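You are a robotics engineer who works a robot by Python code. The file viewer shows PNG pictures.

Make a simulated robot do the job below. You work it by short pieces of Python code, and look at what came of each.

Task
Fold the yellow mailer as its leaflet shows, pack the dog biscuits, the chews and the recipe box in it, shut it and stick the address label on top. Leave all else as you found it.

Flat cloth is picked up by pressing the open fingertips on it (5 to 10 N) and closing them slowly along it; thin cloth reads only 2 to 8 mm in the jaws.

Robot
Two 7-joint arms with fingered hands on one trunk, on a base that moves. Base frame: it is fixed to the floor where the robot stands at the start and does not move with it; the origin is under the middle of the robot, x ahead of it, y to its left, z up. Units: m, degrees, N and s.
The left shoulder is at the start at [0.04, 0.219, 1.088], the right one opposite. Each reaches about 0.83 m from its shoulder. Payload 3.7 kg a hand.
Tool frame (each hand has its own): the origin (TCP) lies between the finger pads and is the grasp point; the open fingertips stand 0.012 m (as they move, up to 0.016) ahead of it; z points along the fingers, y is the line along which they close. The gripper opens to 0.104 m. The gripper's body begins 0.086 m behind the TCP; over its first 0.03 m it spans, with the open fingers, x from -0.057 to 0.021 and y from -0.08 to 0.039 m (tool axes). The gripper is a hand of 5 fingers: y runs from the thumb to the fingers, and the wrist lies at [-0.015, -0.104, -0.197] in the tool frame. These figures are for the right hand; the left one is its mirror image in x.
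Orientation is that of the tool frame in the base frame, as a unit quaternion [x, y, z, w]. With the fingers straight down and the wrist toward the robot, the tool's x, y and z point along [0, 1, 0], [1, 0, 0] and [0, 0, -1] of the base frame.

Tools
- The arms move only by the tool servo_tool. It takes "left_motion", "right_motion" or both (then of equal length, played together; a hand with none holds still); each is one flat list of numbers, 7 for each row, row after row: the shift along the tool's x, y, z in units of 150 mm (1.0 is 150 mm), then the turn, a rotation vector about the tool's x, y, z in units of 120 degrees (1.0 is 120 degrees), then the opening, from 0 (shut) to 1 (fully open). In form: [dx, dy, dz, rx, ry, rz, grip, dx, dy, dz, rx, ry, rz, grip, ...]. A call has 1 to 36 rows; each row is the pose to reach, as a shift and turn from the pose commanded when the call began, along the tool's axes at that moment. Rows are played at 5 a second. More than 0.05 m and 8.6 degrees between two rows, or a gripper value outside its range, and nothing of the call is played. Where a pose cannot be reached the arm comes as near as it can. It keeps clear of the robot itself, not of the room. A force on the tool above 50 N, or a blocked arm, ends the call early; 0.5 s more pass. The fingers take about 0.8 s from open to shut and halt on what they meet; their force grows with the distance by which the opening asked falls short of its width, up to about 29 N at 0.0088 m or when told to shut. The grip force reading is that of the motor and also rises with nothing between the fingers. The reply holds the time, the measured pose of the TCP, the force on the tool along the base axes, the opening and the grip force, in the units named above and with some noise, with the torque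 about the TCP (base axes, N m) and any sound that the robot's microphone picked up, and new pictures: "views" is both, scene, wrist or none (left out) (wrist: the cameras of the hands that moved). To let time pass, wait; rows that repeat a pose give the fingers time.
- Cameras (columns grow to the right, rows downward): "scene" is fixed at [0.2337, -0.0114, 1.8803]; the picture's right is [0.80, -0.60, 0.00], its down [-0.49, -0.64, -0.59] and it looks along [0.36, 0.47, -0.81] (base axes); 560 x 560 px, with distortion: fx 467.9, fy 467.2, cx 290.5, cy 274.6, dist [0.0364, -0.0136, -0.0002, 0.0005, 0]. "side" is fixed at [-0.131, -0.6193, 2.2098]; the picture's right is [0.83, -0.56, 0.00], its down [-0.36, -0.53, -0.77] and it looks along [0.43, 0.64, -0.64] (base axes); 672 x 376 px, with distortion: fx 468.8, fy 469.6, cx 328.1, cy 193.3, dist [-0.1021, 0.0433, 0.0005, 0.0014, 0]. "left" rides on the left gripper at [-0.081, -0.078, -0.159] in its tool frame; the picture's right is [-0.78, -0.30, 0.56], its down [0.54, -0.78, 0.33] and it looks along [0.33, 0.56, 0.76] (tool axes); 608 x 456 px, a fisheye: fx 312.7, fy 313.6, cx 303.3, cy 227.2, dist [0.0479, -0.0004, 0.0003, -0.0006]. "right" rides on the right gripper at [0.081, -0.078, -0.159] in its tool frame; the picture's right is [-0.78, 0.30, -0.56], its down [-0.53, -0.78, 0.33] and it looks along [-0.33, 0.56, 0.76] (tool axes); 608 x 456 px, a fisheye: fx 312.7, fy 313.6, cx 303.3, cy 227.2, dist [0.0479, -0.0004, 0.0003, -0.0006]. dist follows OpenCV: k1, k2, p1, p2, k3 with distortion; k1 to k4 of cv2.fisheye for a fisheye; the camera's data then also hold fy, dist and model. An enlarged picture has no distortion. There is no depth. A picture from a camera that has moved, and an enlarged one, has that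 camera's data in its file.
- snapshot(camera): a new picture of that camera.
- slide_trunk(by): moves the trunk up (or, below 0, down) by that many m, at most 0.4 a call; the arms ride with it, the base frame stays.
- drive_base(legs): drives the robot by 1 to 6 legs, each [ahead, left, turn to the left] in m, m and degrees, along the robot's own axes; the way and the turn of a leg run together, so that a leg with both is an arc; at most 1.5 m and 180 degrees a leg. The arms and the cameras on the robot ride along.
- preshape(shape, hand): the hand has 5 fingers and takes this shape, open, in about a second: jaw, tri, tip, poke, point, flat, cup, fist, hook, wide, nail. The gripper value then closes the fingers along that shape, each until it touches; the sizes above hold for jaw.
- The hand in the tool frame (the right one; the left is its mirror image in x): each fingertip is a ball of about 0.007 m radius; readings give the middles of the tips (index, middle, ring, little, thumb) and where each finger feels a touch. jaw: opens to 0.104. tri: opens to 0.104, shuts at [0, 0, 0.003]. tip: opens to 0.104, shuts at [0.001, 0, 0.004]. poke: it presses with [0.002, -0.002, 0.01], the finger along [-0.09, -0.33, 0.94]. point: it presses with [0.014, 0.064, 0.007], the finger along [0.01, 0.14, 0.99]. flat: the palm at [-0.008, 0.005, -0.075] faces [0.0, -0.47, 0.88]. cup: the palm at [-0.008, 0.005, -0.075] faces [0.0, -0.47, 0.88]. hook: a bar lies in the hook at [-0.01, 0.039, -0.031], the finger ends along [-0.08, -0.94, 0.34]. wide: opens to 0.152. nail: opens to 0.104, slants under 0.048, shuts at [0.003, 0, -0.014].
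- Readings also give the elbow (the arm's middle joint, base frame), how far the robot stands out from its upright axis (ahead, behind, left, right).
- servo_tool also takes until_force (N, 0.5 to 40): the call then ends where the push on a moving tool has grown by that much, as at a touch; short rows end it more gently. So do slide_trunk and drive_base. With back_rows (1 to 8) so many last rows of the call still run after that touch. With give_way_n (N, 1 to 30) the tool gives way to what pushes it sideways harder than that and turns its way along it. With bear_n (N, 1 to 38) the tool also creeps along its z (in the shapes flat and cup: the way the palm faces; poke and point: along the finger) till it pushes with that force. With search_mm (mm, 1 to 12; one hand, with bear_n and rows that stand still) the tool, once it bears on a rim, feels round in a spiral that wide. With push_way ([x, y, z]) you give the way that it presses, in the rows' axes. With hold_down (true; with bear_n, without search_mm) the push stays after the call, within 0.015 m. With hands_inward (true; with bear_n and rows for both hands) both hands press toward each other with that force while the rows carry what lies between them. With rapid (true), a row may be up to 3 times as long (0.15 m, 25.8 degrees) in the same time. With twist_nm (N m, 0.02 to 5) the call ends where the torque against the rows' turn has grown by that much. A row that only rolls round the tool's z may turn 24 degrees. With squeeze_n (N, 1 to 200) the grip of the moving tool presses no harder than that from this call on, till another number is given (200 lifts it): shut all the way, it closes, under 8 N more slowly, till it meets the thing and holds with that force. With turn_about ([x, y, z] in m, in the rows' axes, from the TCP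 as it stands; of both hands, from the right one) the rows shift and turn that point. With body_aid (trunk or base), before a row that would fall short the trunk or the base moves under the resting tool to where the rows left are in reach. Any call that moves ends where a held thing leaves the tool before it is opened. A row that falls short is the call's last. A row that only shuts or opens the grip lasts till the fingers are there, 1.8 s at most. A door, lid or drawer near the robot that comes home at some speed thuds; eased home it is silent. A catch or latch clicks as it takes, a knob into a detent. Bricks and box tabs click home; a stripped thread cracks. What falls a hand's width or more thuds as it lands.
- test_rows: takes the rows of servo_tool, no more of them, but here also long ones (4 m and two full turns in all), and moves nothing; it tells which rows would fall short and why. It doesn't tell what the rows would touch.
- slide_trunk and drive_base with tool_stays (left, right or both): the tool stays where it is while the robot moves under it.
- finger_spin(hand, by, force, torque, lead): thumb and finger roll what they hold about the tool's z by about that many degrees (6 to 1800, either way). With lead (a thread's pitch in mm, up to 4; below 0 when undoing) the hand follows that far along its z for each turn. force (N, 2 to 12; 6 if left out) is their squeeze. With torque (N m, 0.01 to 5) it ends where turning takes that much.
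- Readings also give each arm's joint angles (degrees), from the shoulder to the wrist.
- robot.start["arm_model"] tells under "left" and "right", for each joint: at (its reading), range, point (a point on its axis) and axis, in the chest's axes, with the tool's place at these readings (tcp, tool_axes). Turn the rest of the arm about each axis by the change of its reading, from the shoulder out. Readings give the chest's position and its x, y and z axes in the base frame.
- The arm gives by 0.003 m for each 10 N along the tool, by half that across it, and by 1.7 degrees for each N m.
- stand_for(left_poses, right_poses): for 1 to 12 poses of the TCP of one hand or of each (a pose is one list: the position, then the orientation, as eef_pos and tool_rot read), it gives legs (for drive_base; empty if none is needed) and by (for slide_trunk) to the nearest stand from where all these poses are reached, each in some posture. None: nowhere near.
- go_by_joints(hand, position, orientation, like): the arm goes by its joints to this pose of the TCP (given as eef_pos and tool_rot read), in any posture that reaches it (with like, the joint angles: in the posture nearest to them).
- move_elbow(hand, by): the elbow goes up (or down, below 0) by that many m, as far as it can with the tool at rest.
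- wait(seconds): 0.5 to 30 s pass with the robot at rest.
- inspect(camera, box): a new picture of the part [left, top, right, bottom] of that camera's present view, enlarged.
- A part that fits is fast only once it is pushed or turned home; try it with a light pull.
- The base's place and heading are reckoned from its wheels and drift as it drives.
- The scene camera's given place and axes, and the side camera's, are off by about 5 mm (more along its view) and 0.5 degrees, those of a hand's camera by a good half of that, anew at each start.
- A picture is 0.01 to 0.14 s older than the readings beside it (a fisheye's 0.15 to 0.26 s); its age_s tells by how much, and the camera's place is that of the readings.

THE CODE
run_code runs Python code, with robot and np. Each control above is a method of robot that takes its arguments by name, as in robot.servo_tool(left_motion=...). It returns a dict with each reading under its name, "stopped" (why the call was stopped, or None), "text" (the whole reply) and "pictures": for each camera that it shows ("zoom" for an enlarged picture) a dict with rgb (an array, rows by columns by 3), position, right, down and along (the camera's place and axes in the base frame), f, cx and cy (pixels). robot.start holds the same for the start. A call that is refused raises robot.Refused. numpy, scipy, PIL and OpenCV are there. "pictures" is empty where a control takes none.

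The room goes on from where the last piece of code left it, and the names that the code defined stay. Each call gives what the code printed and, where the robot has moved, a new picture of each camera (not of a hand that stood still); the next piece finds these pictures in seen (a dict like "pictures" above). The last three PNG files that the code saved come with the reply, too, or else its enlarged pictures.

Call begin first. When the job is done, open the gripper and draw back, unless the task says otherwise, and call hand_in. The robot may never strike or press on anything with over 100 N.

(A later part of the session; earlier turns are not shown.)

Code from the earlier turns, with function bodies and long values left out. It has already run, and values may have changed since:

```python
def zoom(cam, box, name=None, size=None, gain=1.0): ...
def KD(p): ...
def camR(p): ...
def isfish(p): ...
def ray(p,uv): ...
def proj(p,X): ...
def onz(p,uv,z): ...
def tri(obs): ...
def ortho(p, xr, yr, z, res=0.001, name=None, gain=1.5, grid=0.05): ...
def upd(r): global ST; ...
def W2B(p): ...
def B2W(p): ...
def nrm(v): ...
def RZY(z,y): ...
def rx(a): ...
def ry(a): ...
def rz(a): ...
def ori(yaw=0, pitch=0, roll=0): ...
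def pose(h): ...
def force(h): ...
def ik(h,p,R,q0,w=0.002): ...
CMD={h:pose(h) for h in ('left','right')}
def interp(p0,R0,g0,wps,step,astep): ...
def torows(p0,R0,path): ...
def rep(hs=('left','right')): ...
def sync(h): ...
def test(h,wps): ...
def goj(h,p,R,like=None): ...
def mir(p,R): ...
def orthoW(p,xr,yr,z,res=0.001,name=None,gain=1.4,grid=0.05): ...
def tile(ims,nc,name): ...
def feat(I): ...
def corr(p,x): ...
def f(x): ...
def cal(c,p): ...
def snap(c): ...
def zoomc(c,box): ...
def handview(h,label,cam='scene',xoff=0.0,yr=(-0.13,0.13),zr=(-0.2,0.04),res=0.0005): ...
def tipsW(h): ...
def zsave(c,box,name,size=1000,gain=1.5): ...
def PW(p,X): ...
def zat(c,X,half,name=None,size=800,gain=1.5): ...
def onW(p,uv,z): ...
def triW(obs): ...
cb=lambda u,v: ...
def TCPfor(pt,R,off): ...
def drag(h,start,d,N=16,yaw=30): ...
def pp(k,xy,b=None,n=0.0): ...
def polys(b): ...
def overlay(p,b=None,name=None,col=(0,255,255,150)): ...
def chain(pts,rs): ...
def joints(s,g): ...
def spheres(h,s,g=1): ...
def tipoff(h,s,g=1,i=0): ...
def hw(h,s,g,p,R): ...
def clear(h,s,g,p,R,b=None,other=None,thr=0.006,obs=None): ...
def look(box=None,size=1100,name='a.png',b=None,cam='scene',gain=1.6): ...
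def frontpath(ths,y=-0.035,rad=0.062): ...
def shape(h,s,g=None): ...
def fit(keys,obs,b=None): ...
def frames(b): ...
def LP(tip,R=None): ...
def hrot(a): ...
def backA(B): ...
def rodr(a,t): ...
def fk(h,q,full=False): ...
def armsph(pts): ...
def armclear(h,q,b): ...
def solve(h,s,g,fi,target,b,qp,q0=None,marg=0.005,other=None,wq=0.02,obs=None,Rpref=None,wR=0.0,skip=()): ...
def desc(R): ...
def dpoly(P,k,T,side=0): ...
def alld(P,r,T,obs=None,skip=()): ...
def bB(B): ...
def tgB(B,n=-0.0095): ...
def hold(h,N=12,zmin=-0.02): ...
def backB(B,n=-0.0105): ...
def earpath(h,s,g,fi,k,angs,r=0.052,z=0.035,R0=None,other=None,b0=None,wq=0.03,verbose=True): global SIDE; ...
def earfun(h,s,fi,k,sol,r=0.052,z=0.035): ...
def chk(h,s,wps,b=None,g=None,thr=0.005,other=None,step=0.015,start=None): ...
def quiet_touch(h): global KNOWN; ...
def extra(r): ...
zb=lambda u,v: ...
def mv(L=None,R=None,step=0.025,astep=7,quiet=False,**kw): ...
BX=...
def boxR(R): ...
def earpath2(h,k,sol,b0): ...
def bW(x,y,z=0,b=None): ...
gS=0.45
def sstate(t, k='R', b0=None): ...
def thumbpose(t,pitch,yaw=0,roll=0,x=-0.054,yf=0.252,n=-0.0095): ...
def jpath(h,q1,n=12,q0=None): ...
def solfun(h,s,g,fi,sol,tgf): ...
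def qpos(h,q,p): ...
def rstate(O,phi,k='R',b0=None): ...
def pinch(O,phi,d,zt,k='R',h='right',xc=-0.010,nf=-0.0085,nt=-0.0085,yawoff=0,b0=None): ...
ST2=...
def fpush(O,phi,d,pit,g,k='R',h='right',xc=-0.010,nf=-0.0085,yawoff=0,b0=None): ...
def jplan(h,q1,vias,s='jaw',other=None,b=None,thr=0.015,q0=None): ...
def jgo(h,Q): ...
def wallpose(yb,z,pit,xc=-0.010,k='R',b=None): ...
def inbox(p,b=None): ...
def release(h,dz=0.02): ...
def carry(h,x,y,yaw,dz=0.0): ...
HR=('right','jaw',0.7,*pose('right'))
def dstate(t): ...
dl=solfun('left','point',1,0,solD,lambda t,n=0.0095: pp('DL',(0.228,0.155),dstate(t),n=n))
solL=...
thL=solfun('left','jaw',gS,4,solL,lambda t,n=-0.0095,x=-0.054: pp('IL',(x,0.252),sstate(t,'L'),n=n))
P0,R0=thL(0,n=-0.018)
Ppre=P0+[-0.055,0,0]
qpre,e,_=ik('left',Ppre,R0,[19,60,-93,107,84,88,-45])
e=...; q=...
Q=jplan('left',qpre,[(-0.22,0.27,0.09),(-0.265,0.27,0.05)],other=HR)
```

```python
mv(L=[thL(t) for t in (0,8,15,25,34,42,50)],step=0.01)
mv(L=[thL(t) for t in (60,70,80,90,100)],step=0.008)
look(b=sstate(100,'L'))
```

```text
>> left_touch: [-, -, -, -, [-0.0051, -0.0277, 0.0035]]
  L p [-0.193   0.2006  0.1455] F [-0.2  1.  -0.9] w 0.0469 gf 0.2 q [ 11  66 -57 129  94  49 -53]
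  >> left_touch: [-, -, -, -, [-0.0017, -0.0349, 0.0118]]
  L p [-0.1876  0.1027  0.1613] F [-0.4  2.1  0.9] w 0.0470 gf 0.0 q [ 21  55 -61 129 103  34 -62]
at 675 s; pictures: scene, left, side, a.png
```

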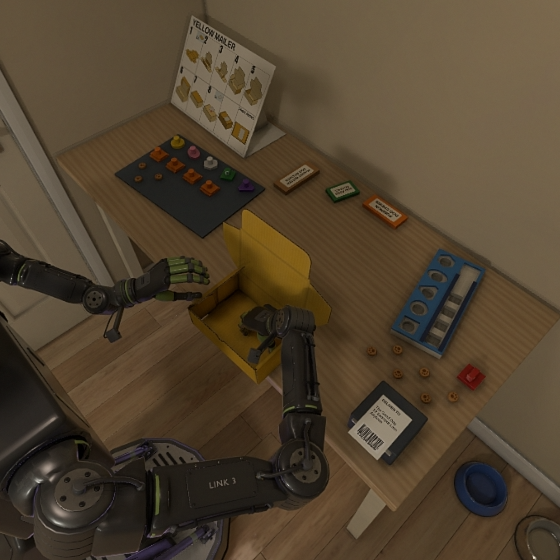

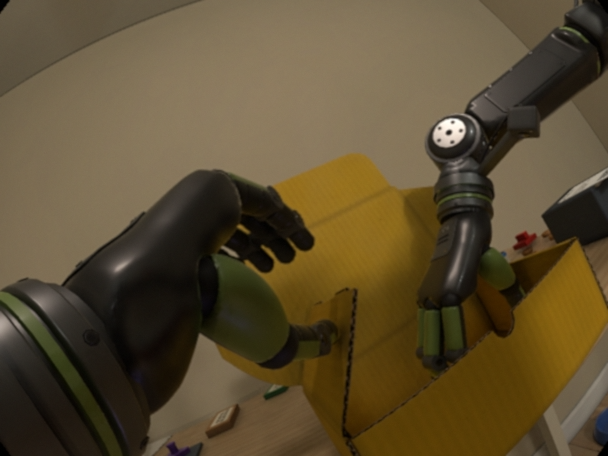

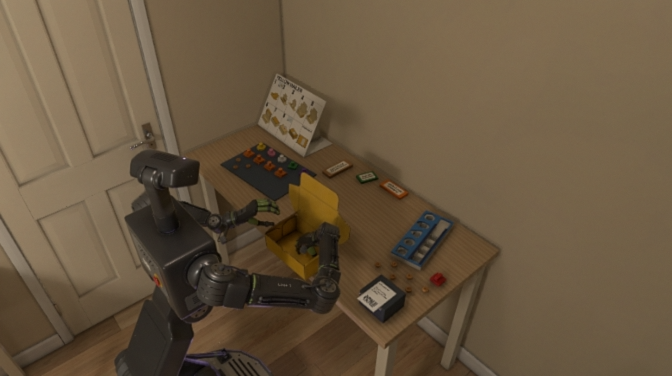

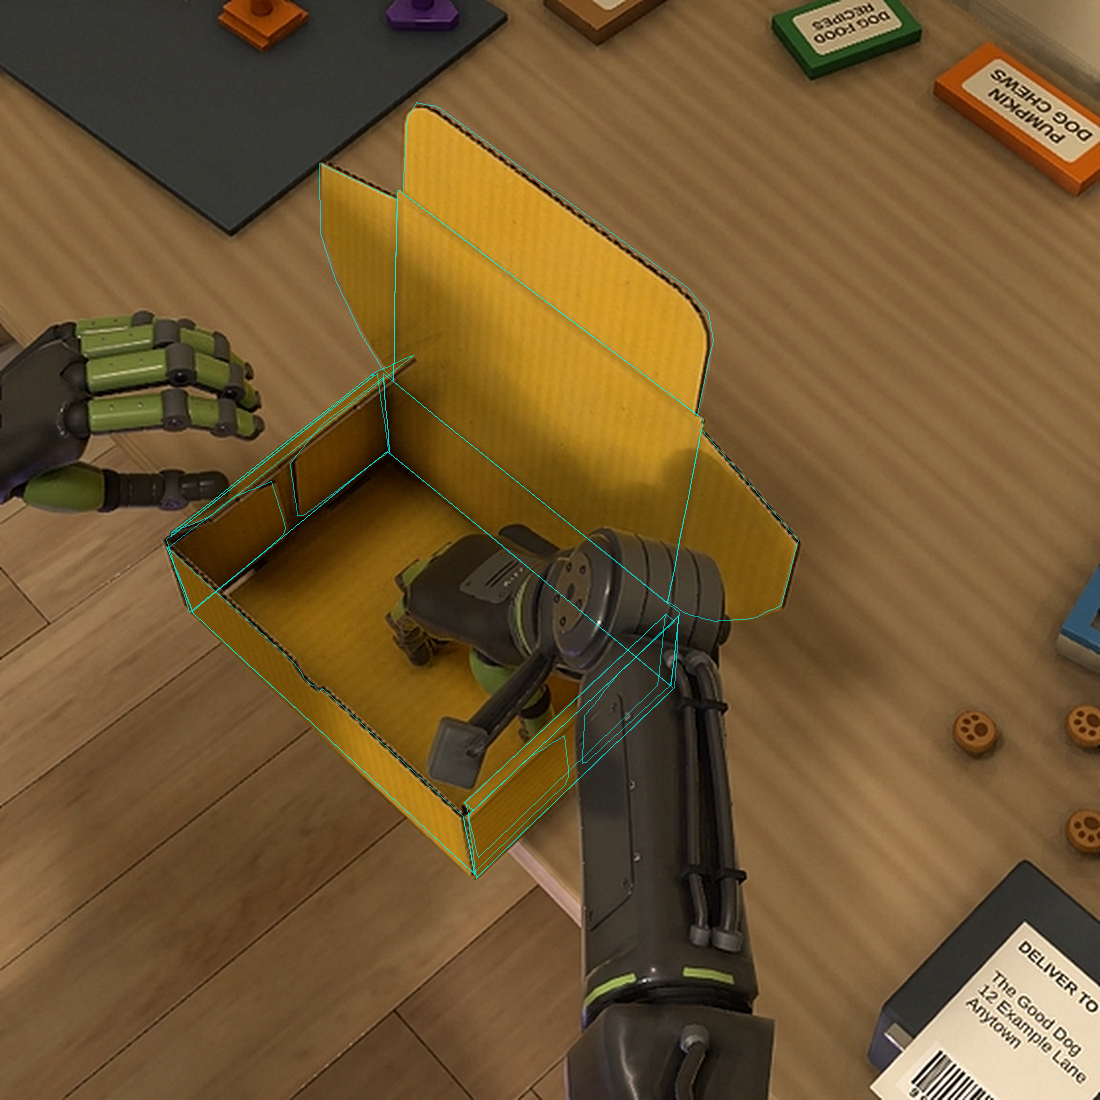

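```python
mv(L=[thL(t) for t in (110,120,130,140,150,158,165,170)],step=0.006)
look(b=sstate(170,'L'),name='b.png',size=800)
mv(L=[thL(t) for t in (160,145,130,110,95,80)]+[(thL(70)[0]+[-0.02,0.01,0.0],thL(70)[1])],step=0.009)
BX.update(OL=66,SL=42,IL=17); look()
A2=[fpush(66,59,0.05,38,0.9,'L','left',nf=-0.03),fpush(66,59,0.05,38,0.9,'L','left'),fpush(78,72,0.05,38,0.85,'L','left'),fpush(88,82,0.05,38,0.75,'L','left')]
Pa,Ra=A2[0][0]+[-0.06,0.01,0.04],A2[0][1]
qa,e,_=ik('left',Pa,Ra,[42,68,-50,101,147,-59,-84]); print(qa.round(),e)
Q=jplan('left',qa,[(-0.205,0.21,0.145),(-0.21,0.22,0.14)],other=HR)
```

```text
>> left_touch: [-, -, -, -, [-0.0015, -0.037, 0.0113]]
  L p [-0.1762  0.0628  0.1042] F [-0.3  0.6  2.6] w 0.0470 gf 0.0 q [ 41  51 -76 127 148  36 -95]
  L p [-0.2118  0.1684  0.1626] F [-0.5 -0.3  0. ] w 0.0468 gf 0.0 q [ 10  66 -56 132  91  43 -50]
[ 42.  67. -50. 100. 147. -61. -85.] 2.6176665333604627e-07
[ 26.  83. -54. 132. 110.   9. -62.] [-0.205  0.21   0.145]
[ 38.  81. -52. 122. 128. -26. -73.] [-0.21  0.22  0.14]
[ 42.  67. -50. 100. 147. -61. -85.] [-0.2168  0.2136  0.1478]
z 0.133 0.161 arm ('OL', 7, 190)
chk []
at 682 s; pictures: scene, left, side, b.png, a.png
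```

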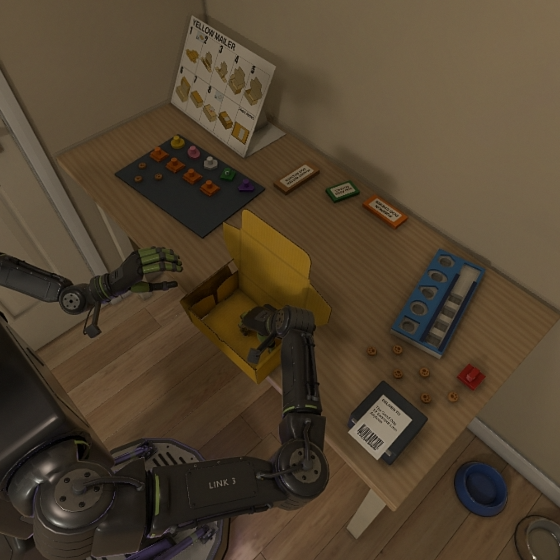

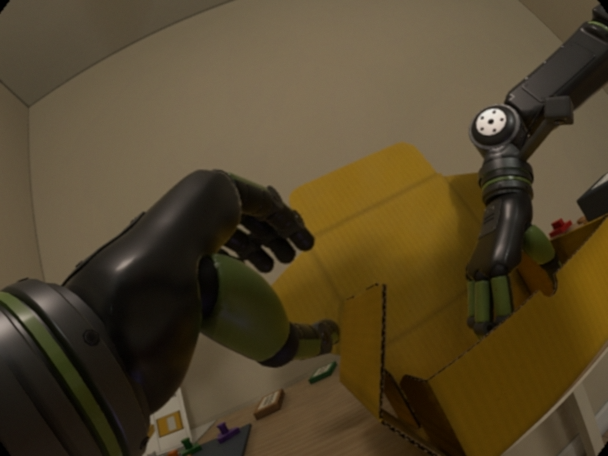

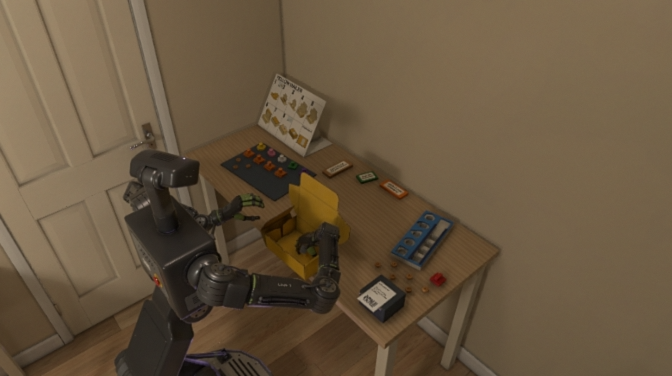

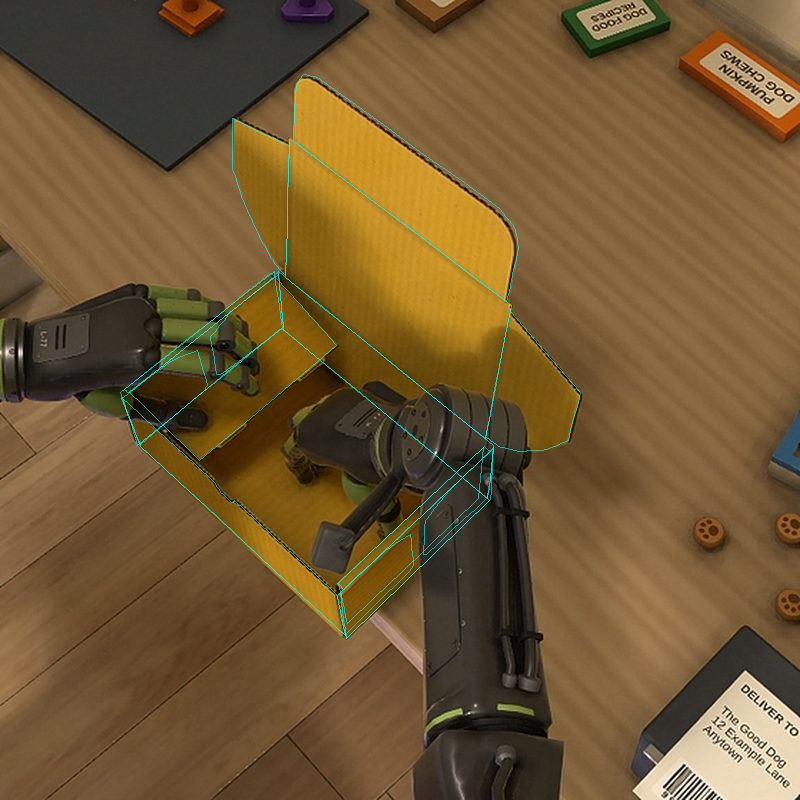

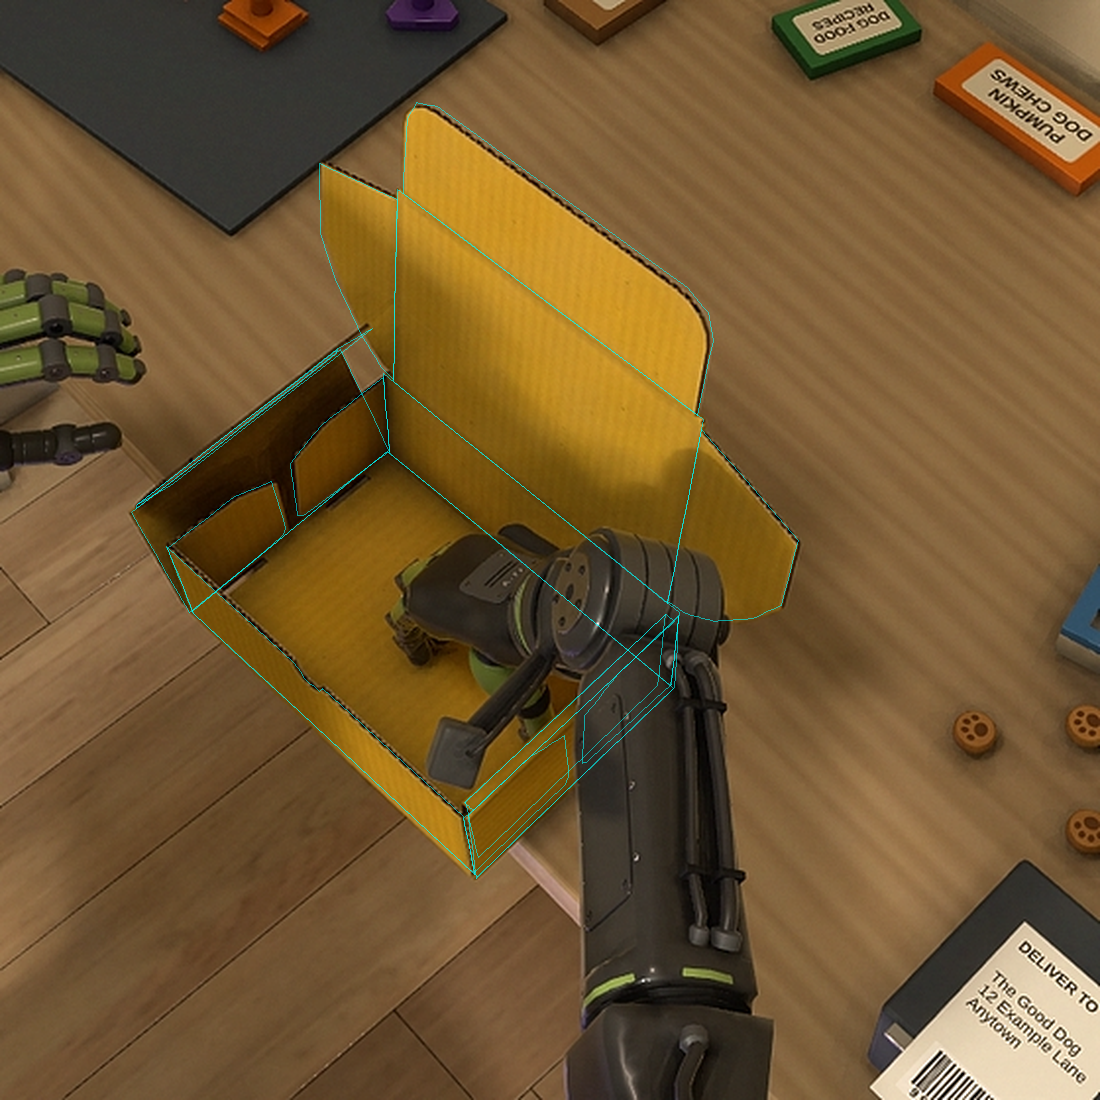

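```python
jgo('left',Q)
mv(L=[(Pa,Ra,0.9,3),(A2[0][0],A2[0][1],0.9)],step=0.015)
mv(L=[x[:3] for x in A2[1:]],step=0.007)
w=[pinch(*s[:4],k='L',h='left',nf=s[4],nt=-0.010)[:3]+(4,) for s in ST2[3:6]]
for x in w: print(clear('left','jaw',x[2],x[0],x[1],rstate(90,110,'L'),other=HR,thr=-0.02))
mv(L=w,step=0.005,astep=4)
upd(robot.wait(seconds=0.5))
b=rstate(90,130,'L'); look(b=b); look(box=[230,60,480,260],cam='right',b=b,name='c.png',size=900)
```

```text
L p [-0.2046  0.2087  0.1459] F [ 0.3 -0.6 -0.1] w 0.0468 gf 0.1 q [ 25  83 -53 133 114   9 -66]
  L p [-0.2109  0.2205  0.1414] F [-0.7  0.2  0.6] w 0.0468 gf 0.0 q [ 34  80 -47 122 125 -27 -70]
  L p [-0.2163  0.2157  0.146 ] F [0.4 0.3 1.2] w 0.0468 gf 0.1 q [ 38  66 -45 100 145 -61 -83]
  L p [-0.1575  0.2026  0.1073] F [-0.6  0.2 -1.1] w 0.0948 gf 0.2 q [ 44  54 -49  84 139 -67 -85]
  >> left_touch: [-, [0.0124, 0.0473, 0.0133], -, -, -]
  L p [-0.1531  0.1207  0.0756] F [-0.5  0.7  0.7] w 0.0791 gf 0.1 q [ 44  45 -54  85 133 -57 -82]
[]
[]
[('OTHER mid', 'mid', 28)]
  >> left_touch: [[-0.0066, 0.0271, 0.0069], -, -, -, [0.0004, -0.0251, 0.0041]]
  L p [-0.1531  0.115   0.0501] F [0.7 2.1 3.1] w 0.0483 gf 4.6 q [ 60  43 -70  92 108 -55 -56]
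at 696 s; pictures: scene, left, side, a.png, c.png
```

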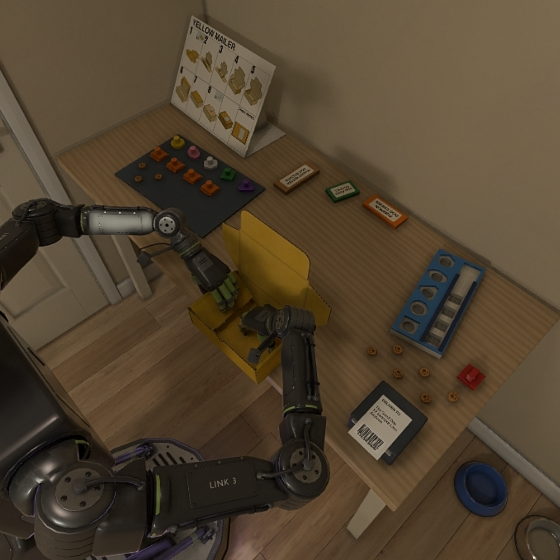

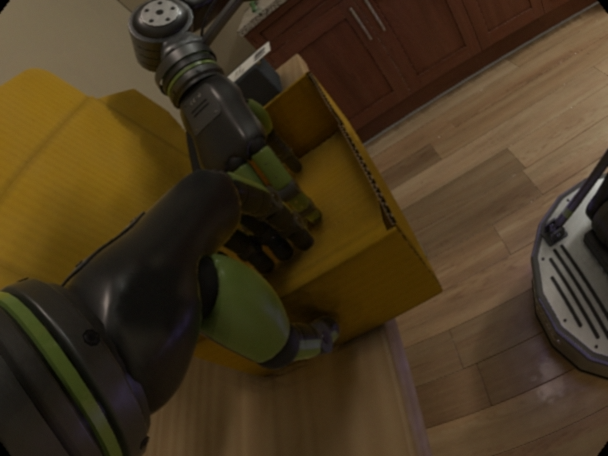

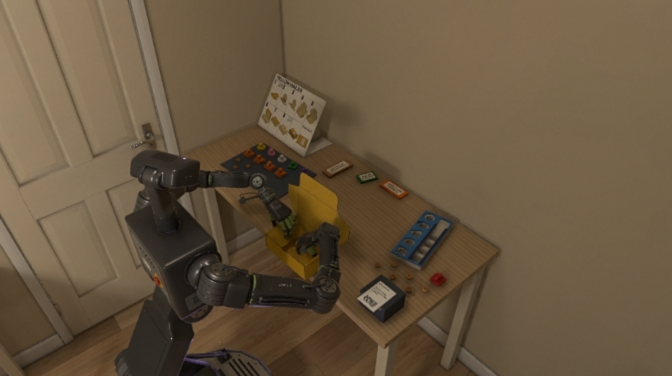

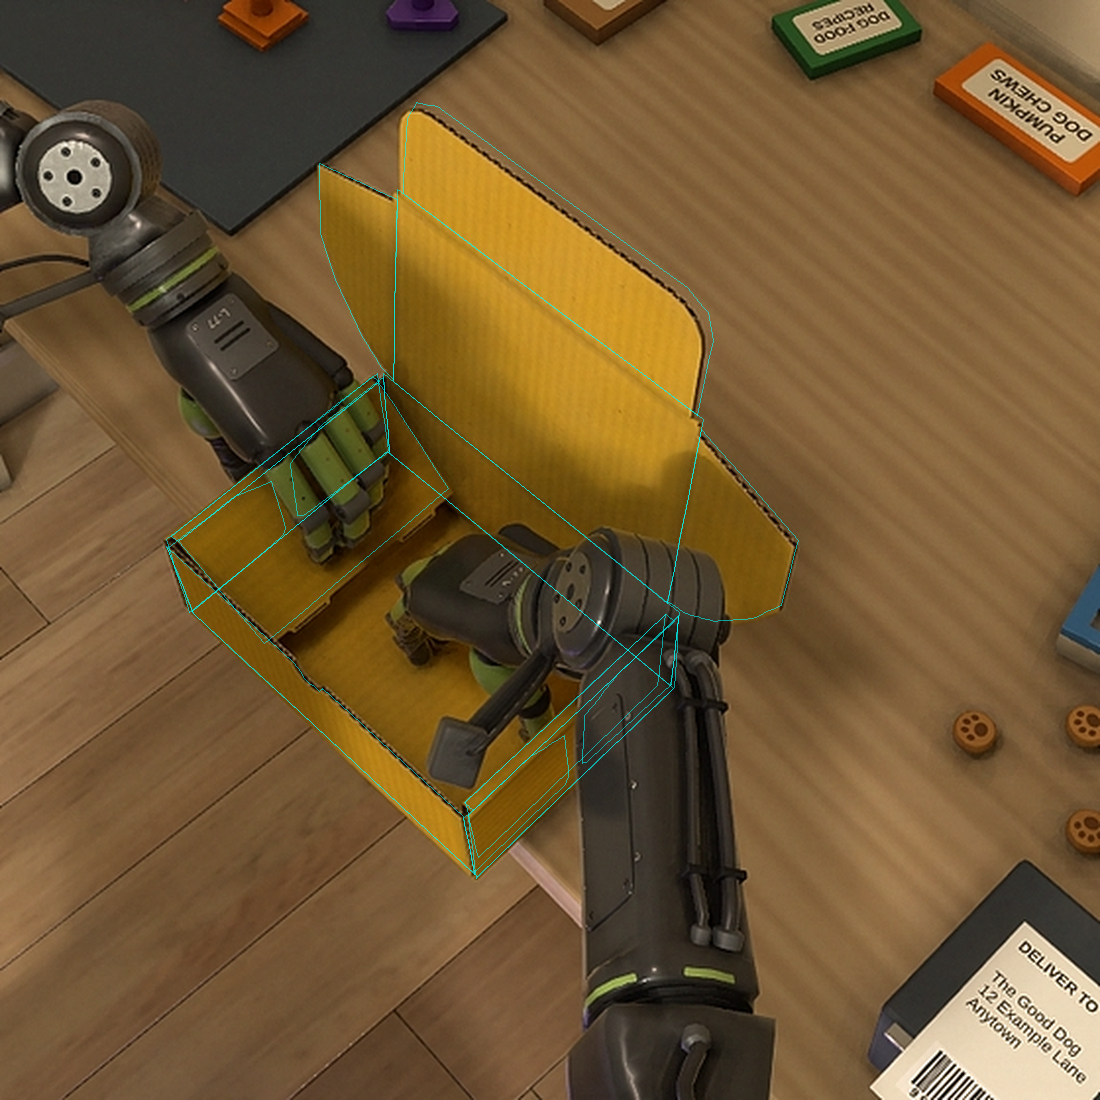

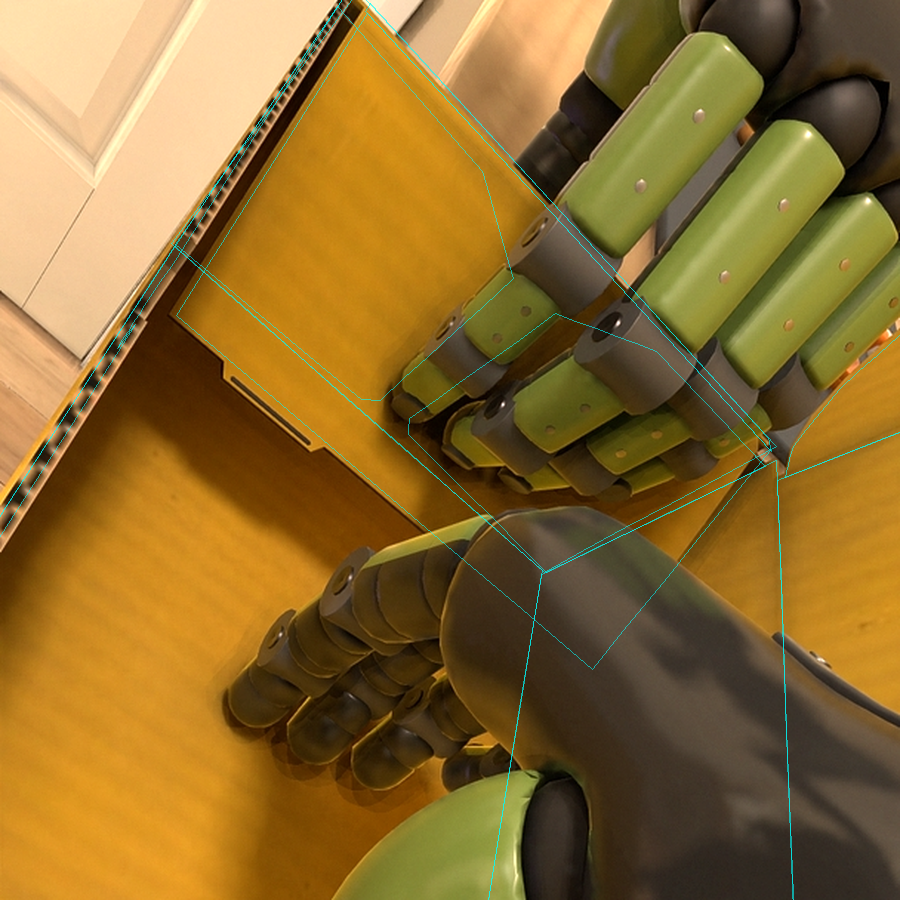

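```python
wl=lambda yb,z,pit,xc=-0.010: wallpose(yb,z,pit,xc,'L')
w=[pinch(90,140,0.053,0.036,'L','left',nt=-0.010)[:3]+(3,),pinch(90,150,0.056,0.032,'L','left',nt=-0.010)[:3]+(3,),(*wl(0.1045,0.026,-7),0.30,4)]
mv(L=w,step=0.005,astep=4)
print(inbox(tipsW('left')).round(4))
r=mv(L=[(*wl(0.1065,0.0265,-4),0.18,3),(*wl(0.1095,0.028,2),0.05,4),(*wl(0.112,0.029,7),0.0,4),(None,None,None,2)],step=0.004,astep=3)
print(inbox(tipsW('left')).round(4))
look(box=[230,60,480,260],cam='right',b=rstate(90,180,'L'),name='c.png',size=900)
```

```text
>> left_touch: [[-0.0058, 0.0155, 0.0055], -, -, -, [0.0001, -0.0181, 0.0021]]
  L p [-0.1532  0.1188  0.0275] F [0.3 0.5 2.9] w 0.0320 gf 0.0 q [ 69  37 -81  91  92 -62 -39]
[[-0.0175  0.0843  0.0206]
 [-0.0007  0.0818  0.0198]
 [ 0.0149  0.0813  0.022 ]
 [ 0.0309  0.0809  0.034 ]
 [-0.0119  0.1279  0.0259]]
  >> left_touch: [[-0.0021, 0.0045, 0.0016], [0.012, 0.0067, 0.0026], [0.028, 0.0058, -0.0018], [0.0433, 0.0069, -0.0132], [0.0006, -0.0046, 0.0017]]
  L p [-0.1538  0.1286  0.0254] F [-1.9  3.6 -2.2] w 0.0114 gf 29.0 q [ 61  43 -74  90 103 -56 -54]
[[-0.0134  0.104   0.0228]
 [ 0.0006  0.1034  0.0223]
 [ 0.0165  0.102   0.0255]
 [ 0.0312  0.1018  0.0361]
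 [-0.0105  0.1225  0.0216]]
at 701 s; pictures: scene, left, side, c.png
```

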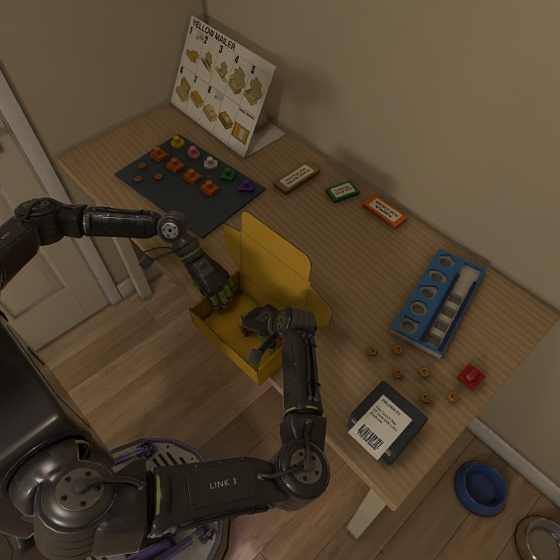

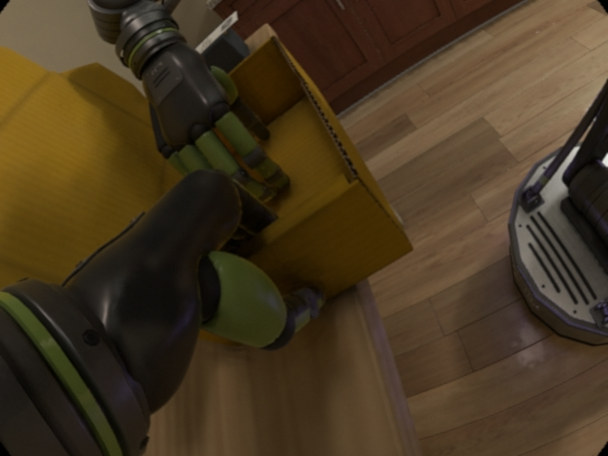

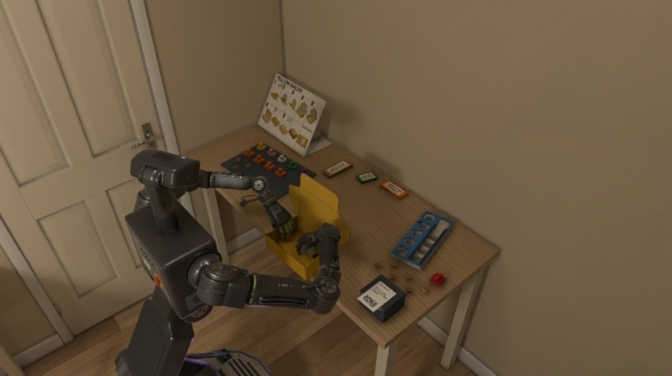

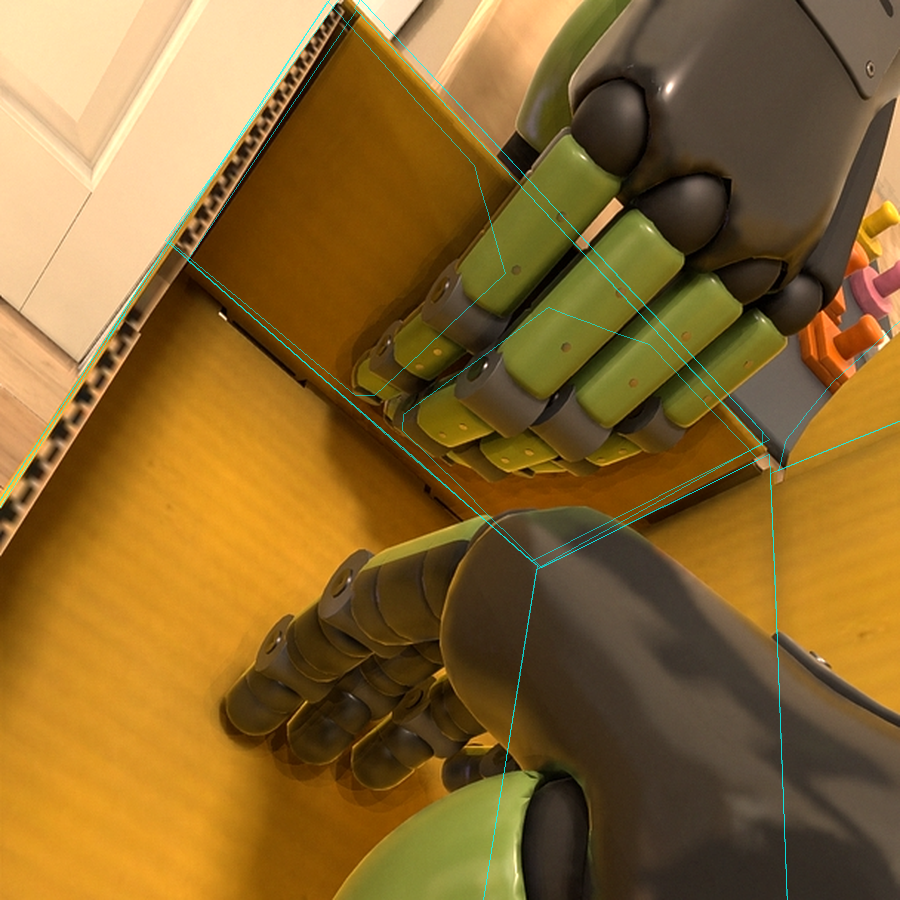

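```python
r=mv(L=[(*wl(0.113,0.0255,2),0.0,3),(*wl(0.1135,0.023,-3),0.0,3),(*wl(0.1135,0.021,-8),0.0,3),(*wl(0.1135,0.0195,-12),0.0,3),(None,None,None,2)],step=0.004,astep=3)
r=mv(L=[(None,None,0.12,3),(*wl(0.1135,0.026,-8),0.2,3),(None,None,0.4,3)],step=0.004,astep=3)
sync('left')
r=mv(L=[(*wl(0.114,0.06,0),0.4),(*wl(0.12,0.11,5),0.4),(*wl(0.20,0.13,15,xc=-0.05),0.4)],step=0.012)
BX.update(OL=90,SL=90,IL=90,EFL=90,EBL=90)
upd(robot.wait(seconds=0.5))
p1=look(); pa=zsave('right',[275,115,385,200],'b.png',1200,2.2)
```

```text
>> left_touch: [[-0.0057, 0.0038, 0.0028], [0.013, 0.004, 0.0038], [0.0268, 0.0035, -0.0008], -, [0.0001, -0.0062, 0.0009]]
  L p [-0.1536  0.1254  0.0255] F [-0.2 -0.3 11.1] w 0.0106 gf 28.9 q [ 71  36 -84  91  90 -65 -36]
  >> heard: click, click
  L p [-0.1541  0.1279  0.0271] F [-0.2 -0.2 -0.5] w 0.0412 gf 0.0 q [ 70  38 -82  92  92 -63 -39]
  L p [-0.1986  0.2131  0.1279] F [0.2 0.5 0.1] w 0.0412 gf 0.1 q [ 60  64 -63 103 122 -61 -61]
at 711 s; pictures: scene, left, side, a.png, b.png
```

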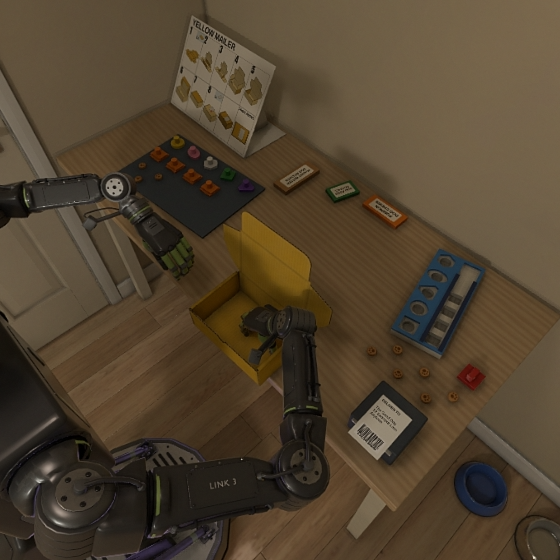

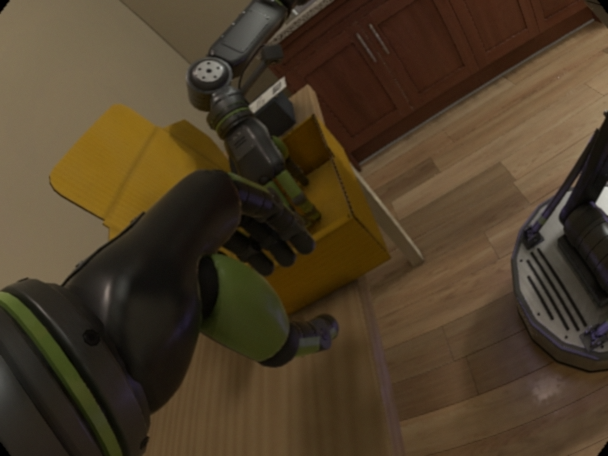

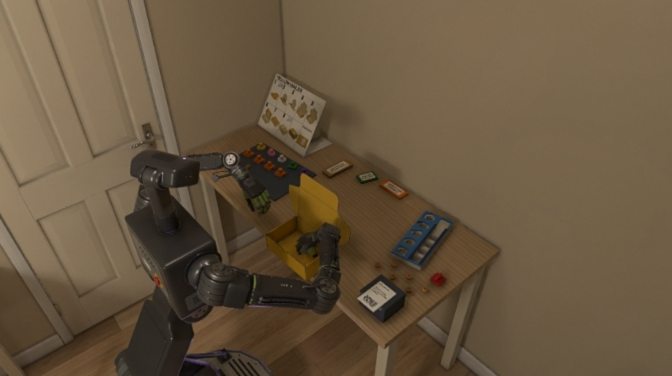

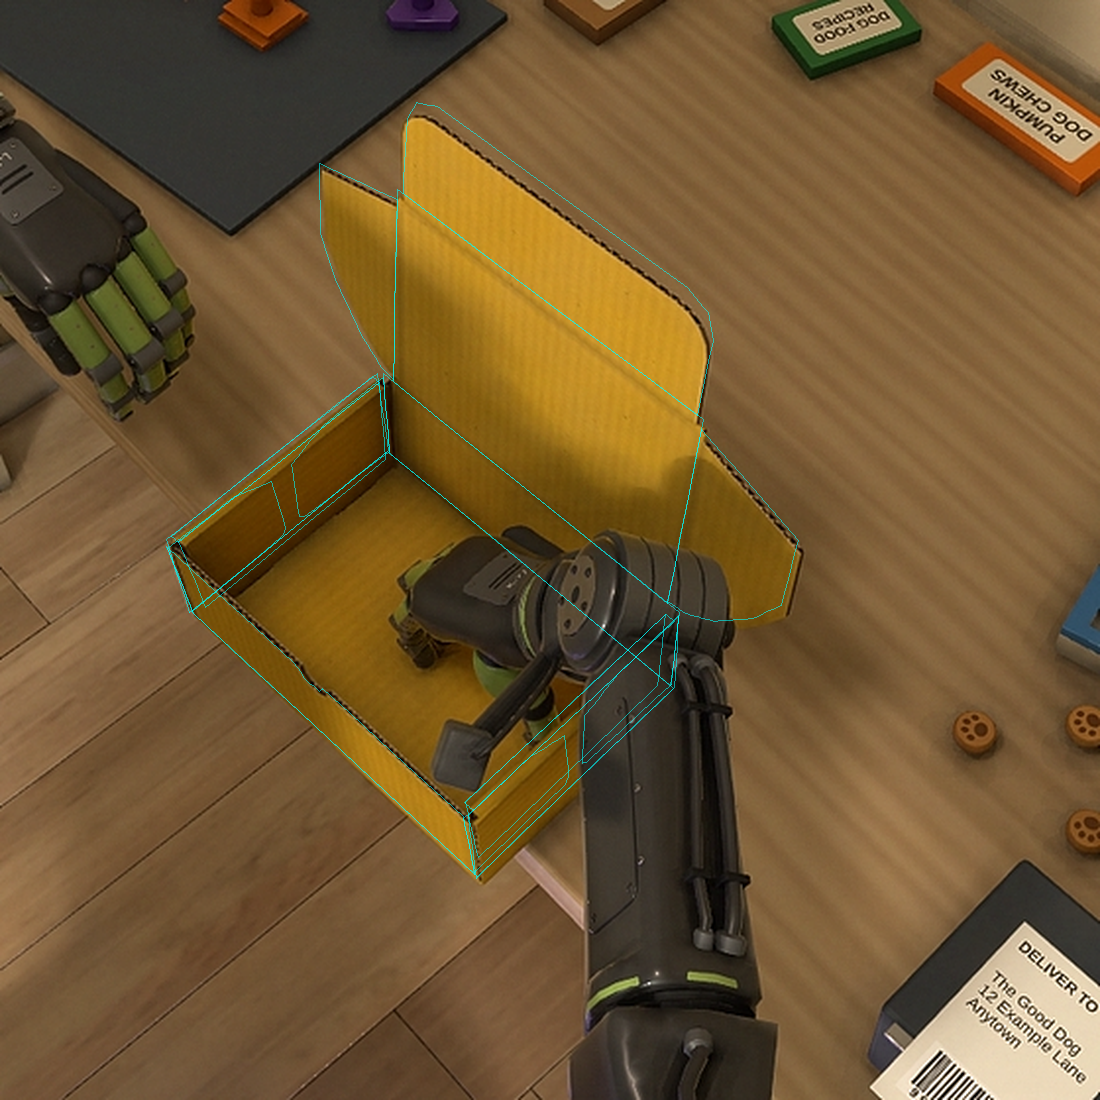

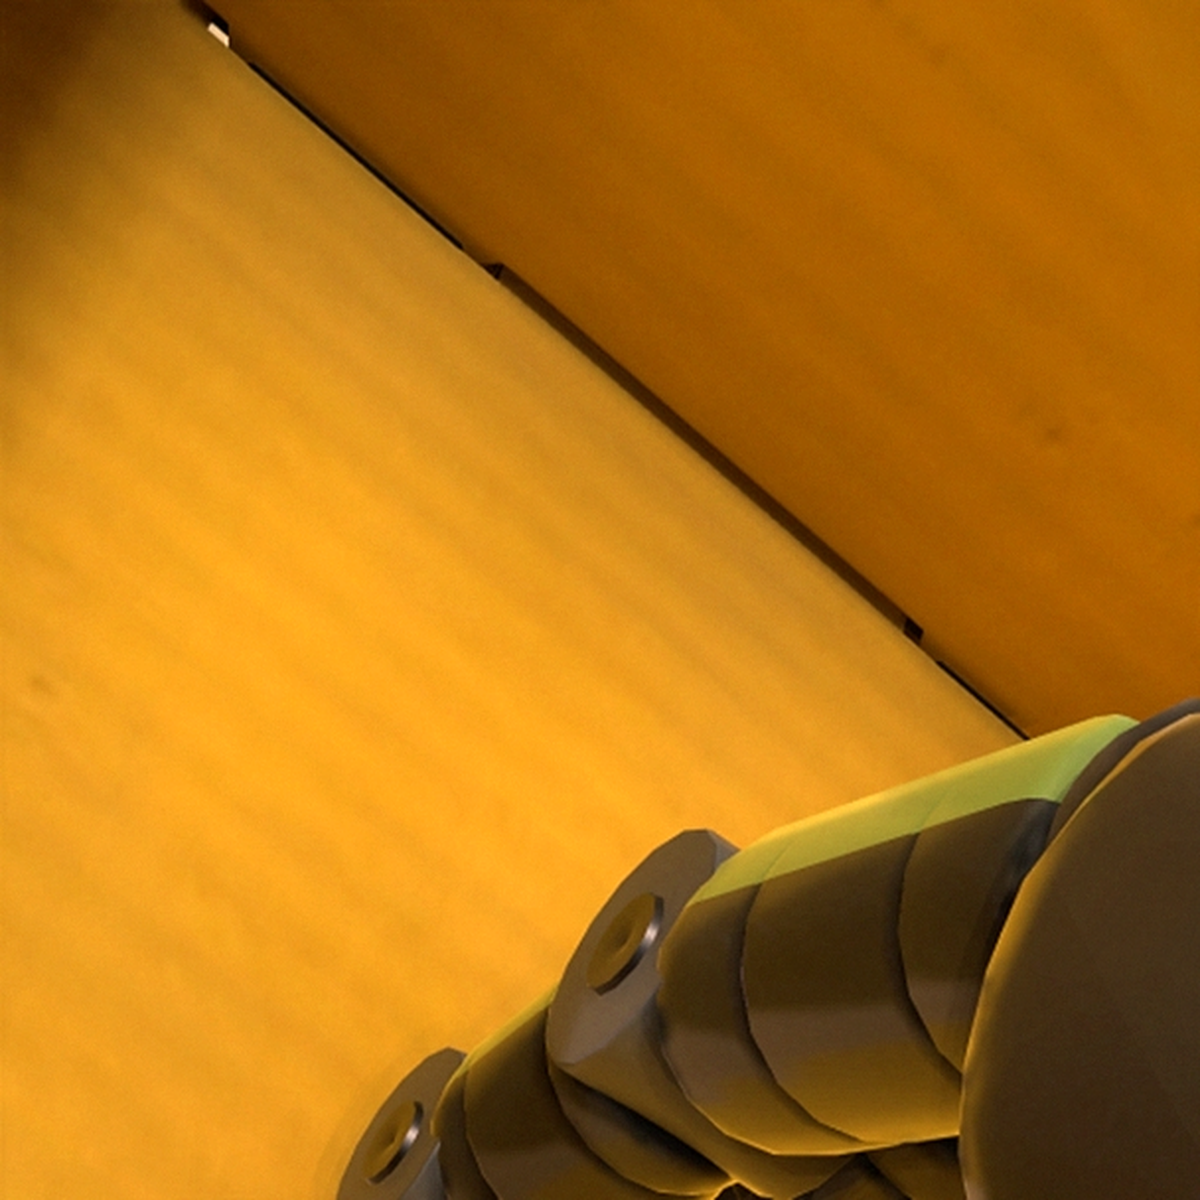

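```python
MUTE=[]
release('right',0.025)
sync('right'); p=CMD['right'][0].copy()
w=[((p[0]-0.006,p[1]+0.003,0.11),ori(93.6,0)),((-0.20,-0.15,0.15),ori(80,5))]
chk('right','jaw',w); mv(R=w)
I1=zsave('scene',[262,150,420,240],'a.png',1300,1.6); I2=zsave('side',[312,150,420,206],'b.png',1300,1.6)
p1=look(name='c.png',size=900)
```

```text
R p [-0.1373 -0.029   0.0286] F [ 0.7  0.6 -0.4] w 0.0723 gf 0.0 q [ 66  33 -76  85  97 -62 -50]
chk []
  R p [-0.1987 -0.1491  0.1491] F [-0.4  0.2 -0.5] w 0.0724 gf 0.0 q [ 67  63 -65 111 107 -64 -38]
at 715 s; pictures: scene, right, side, a.png, b.png, c.png
```

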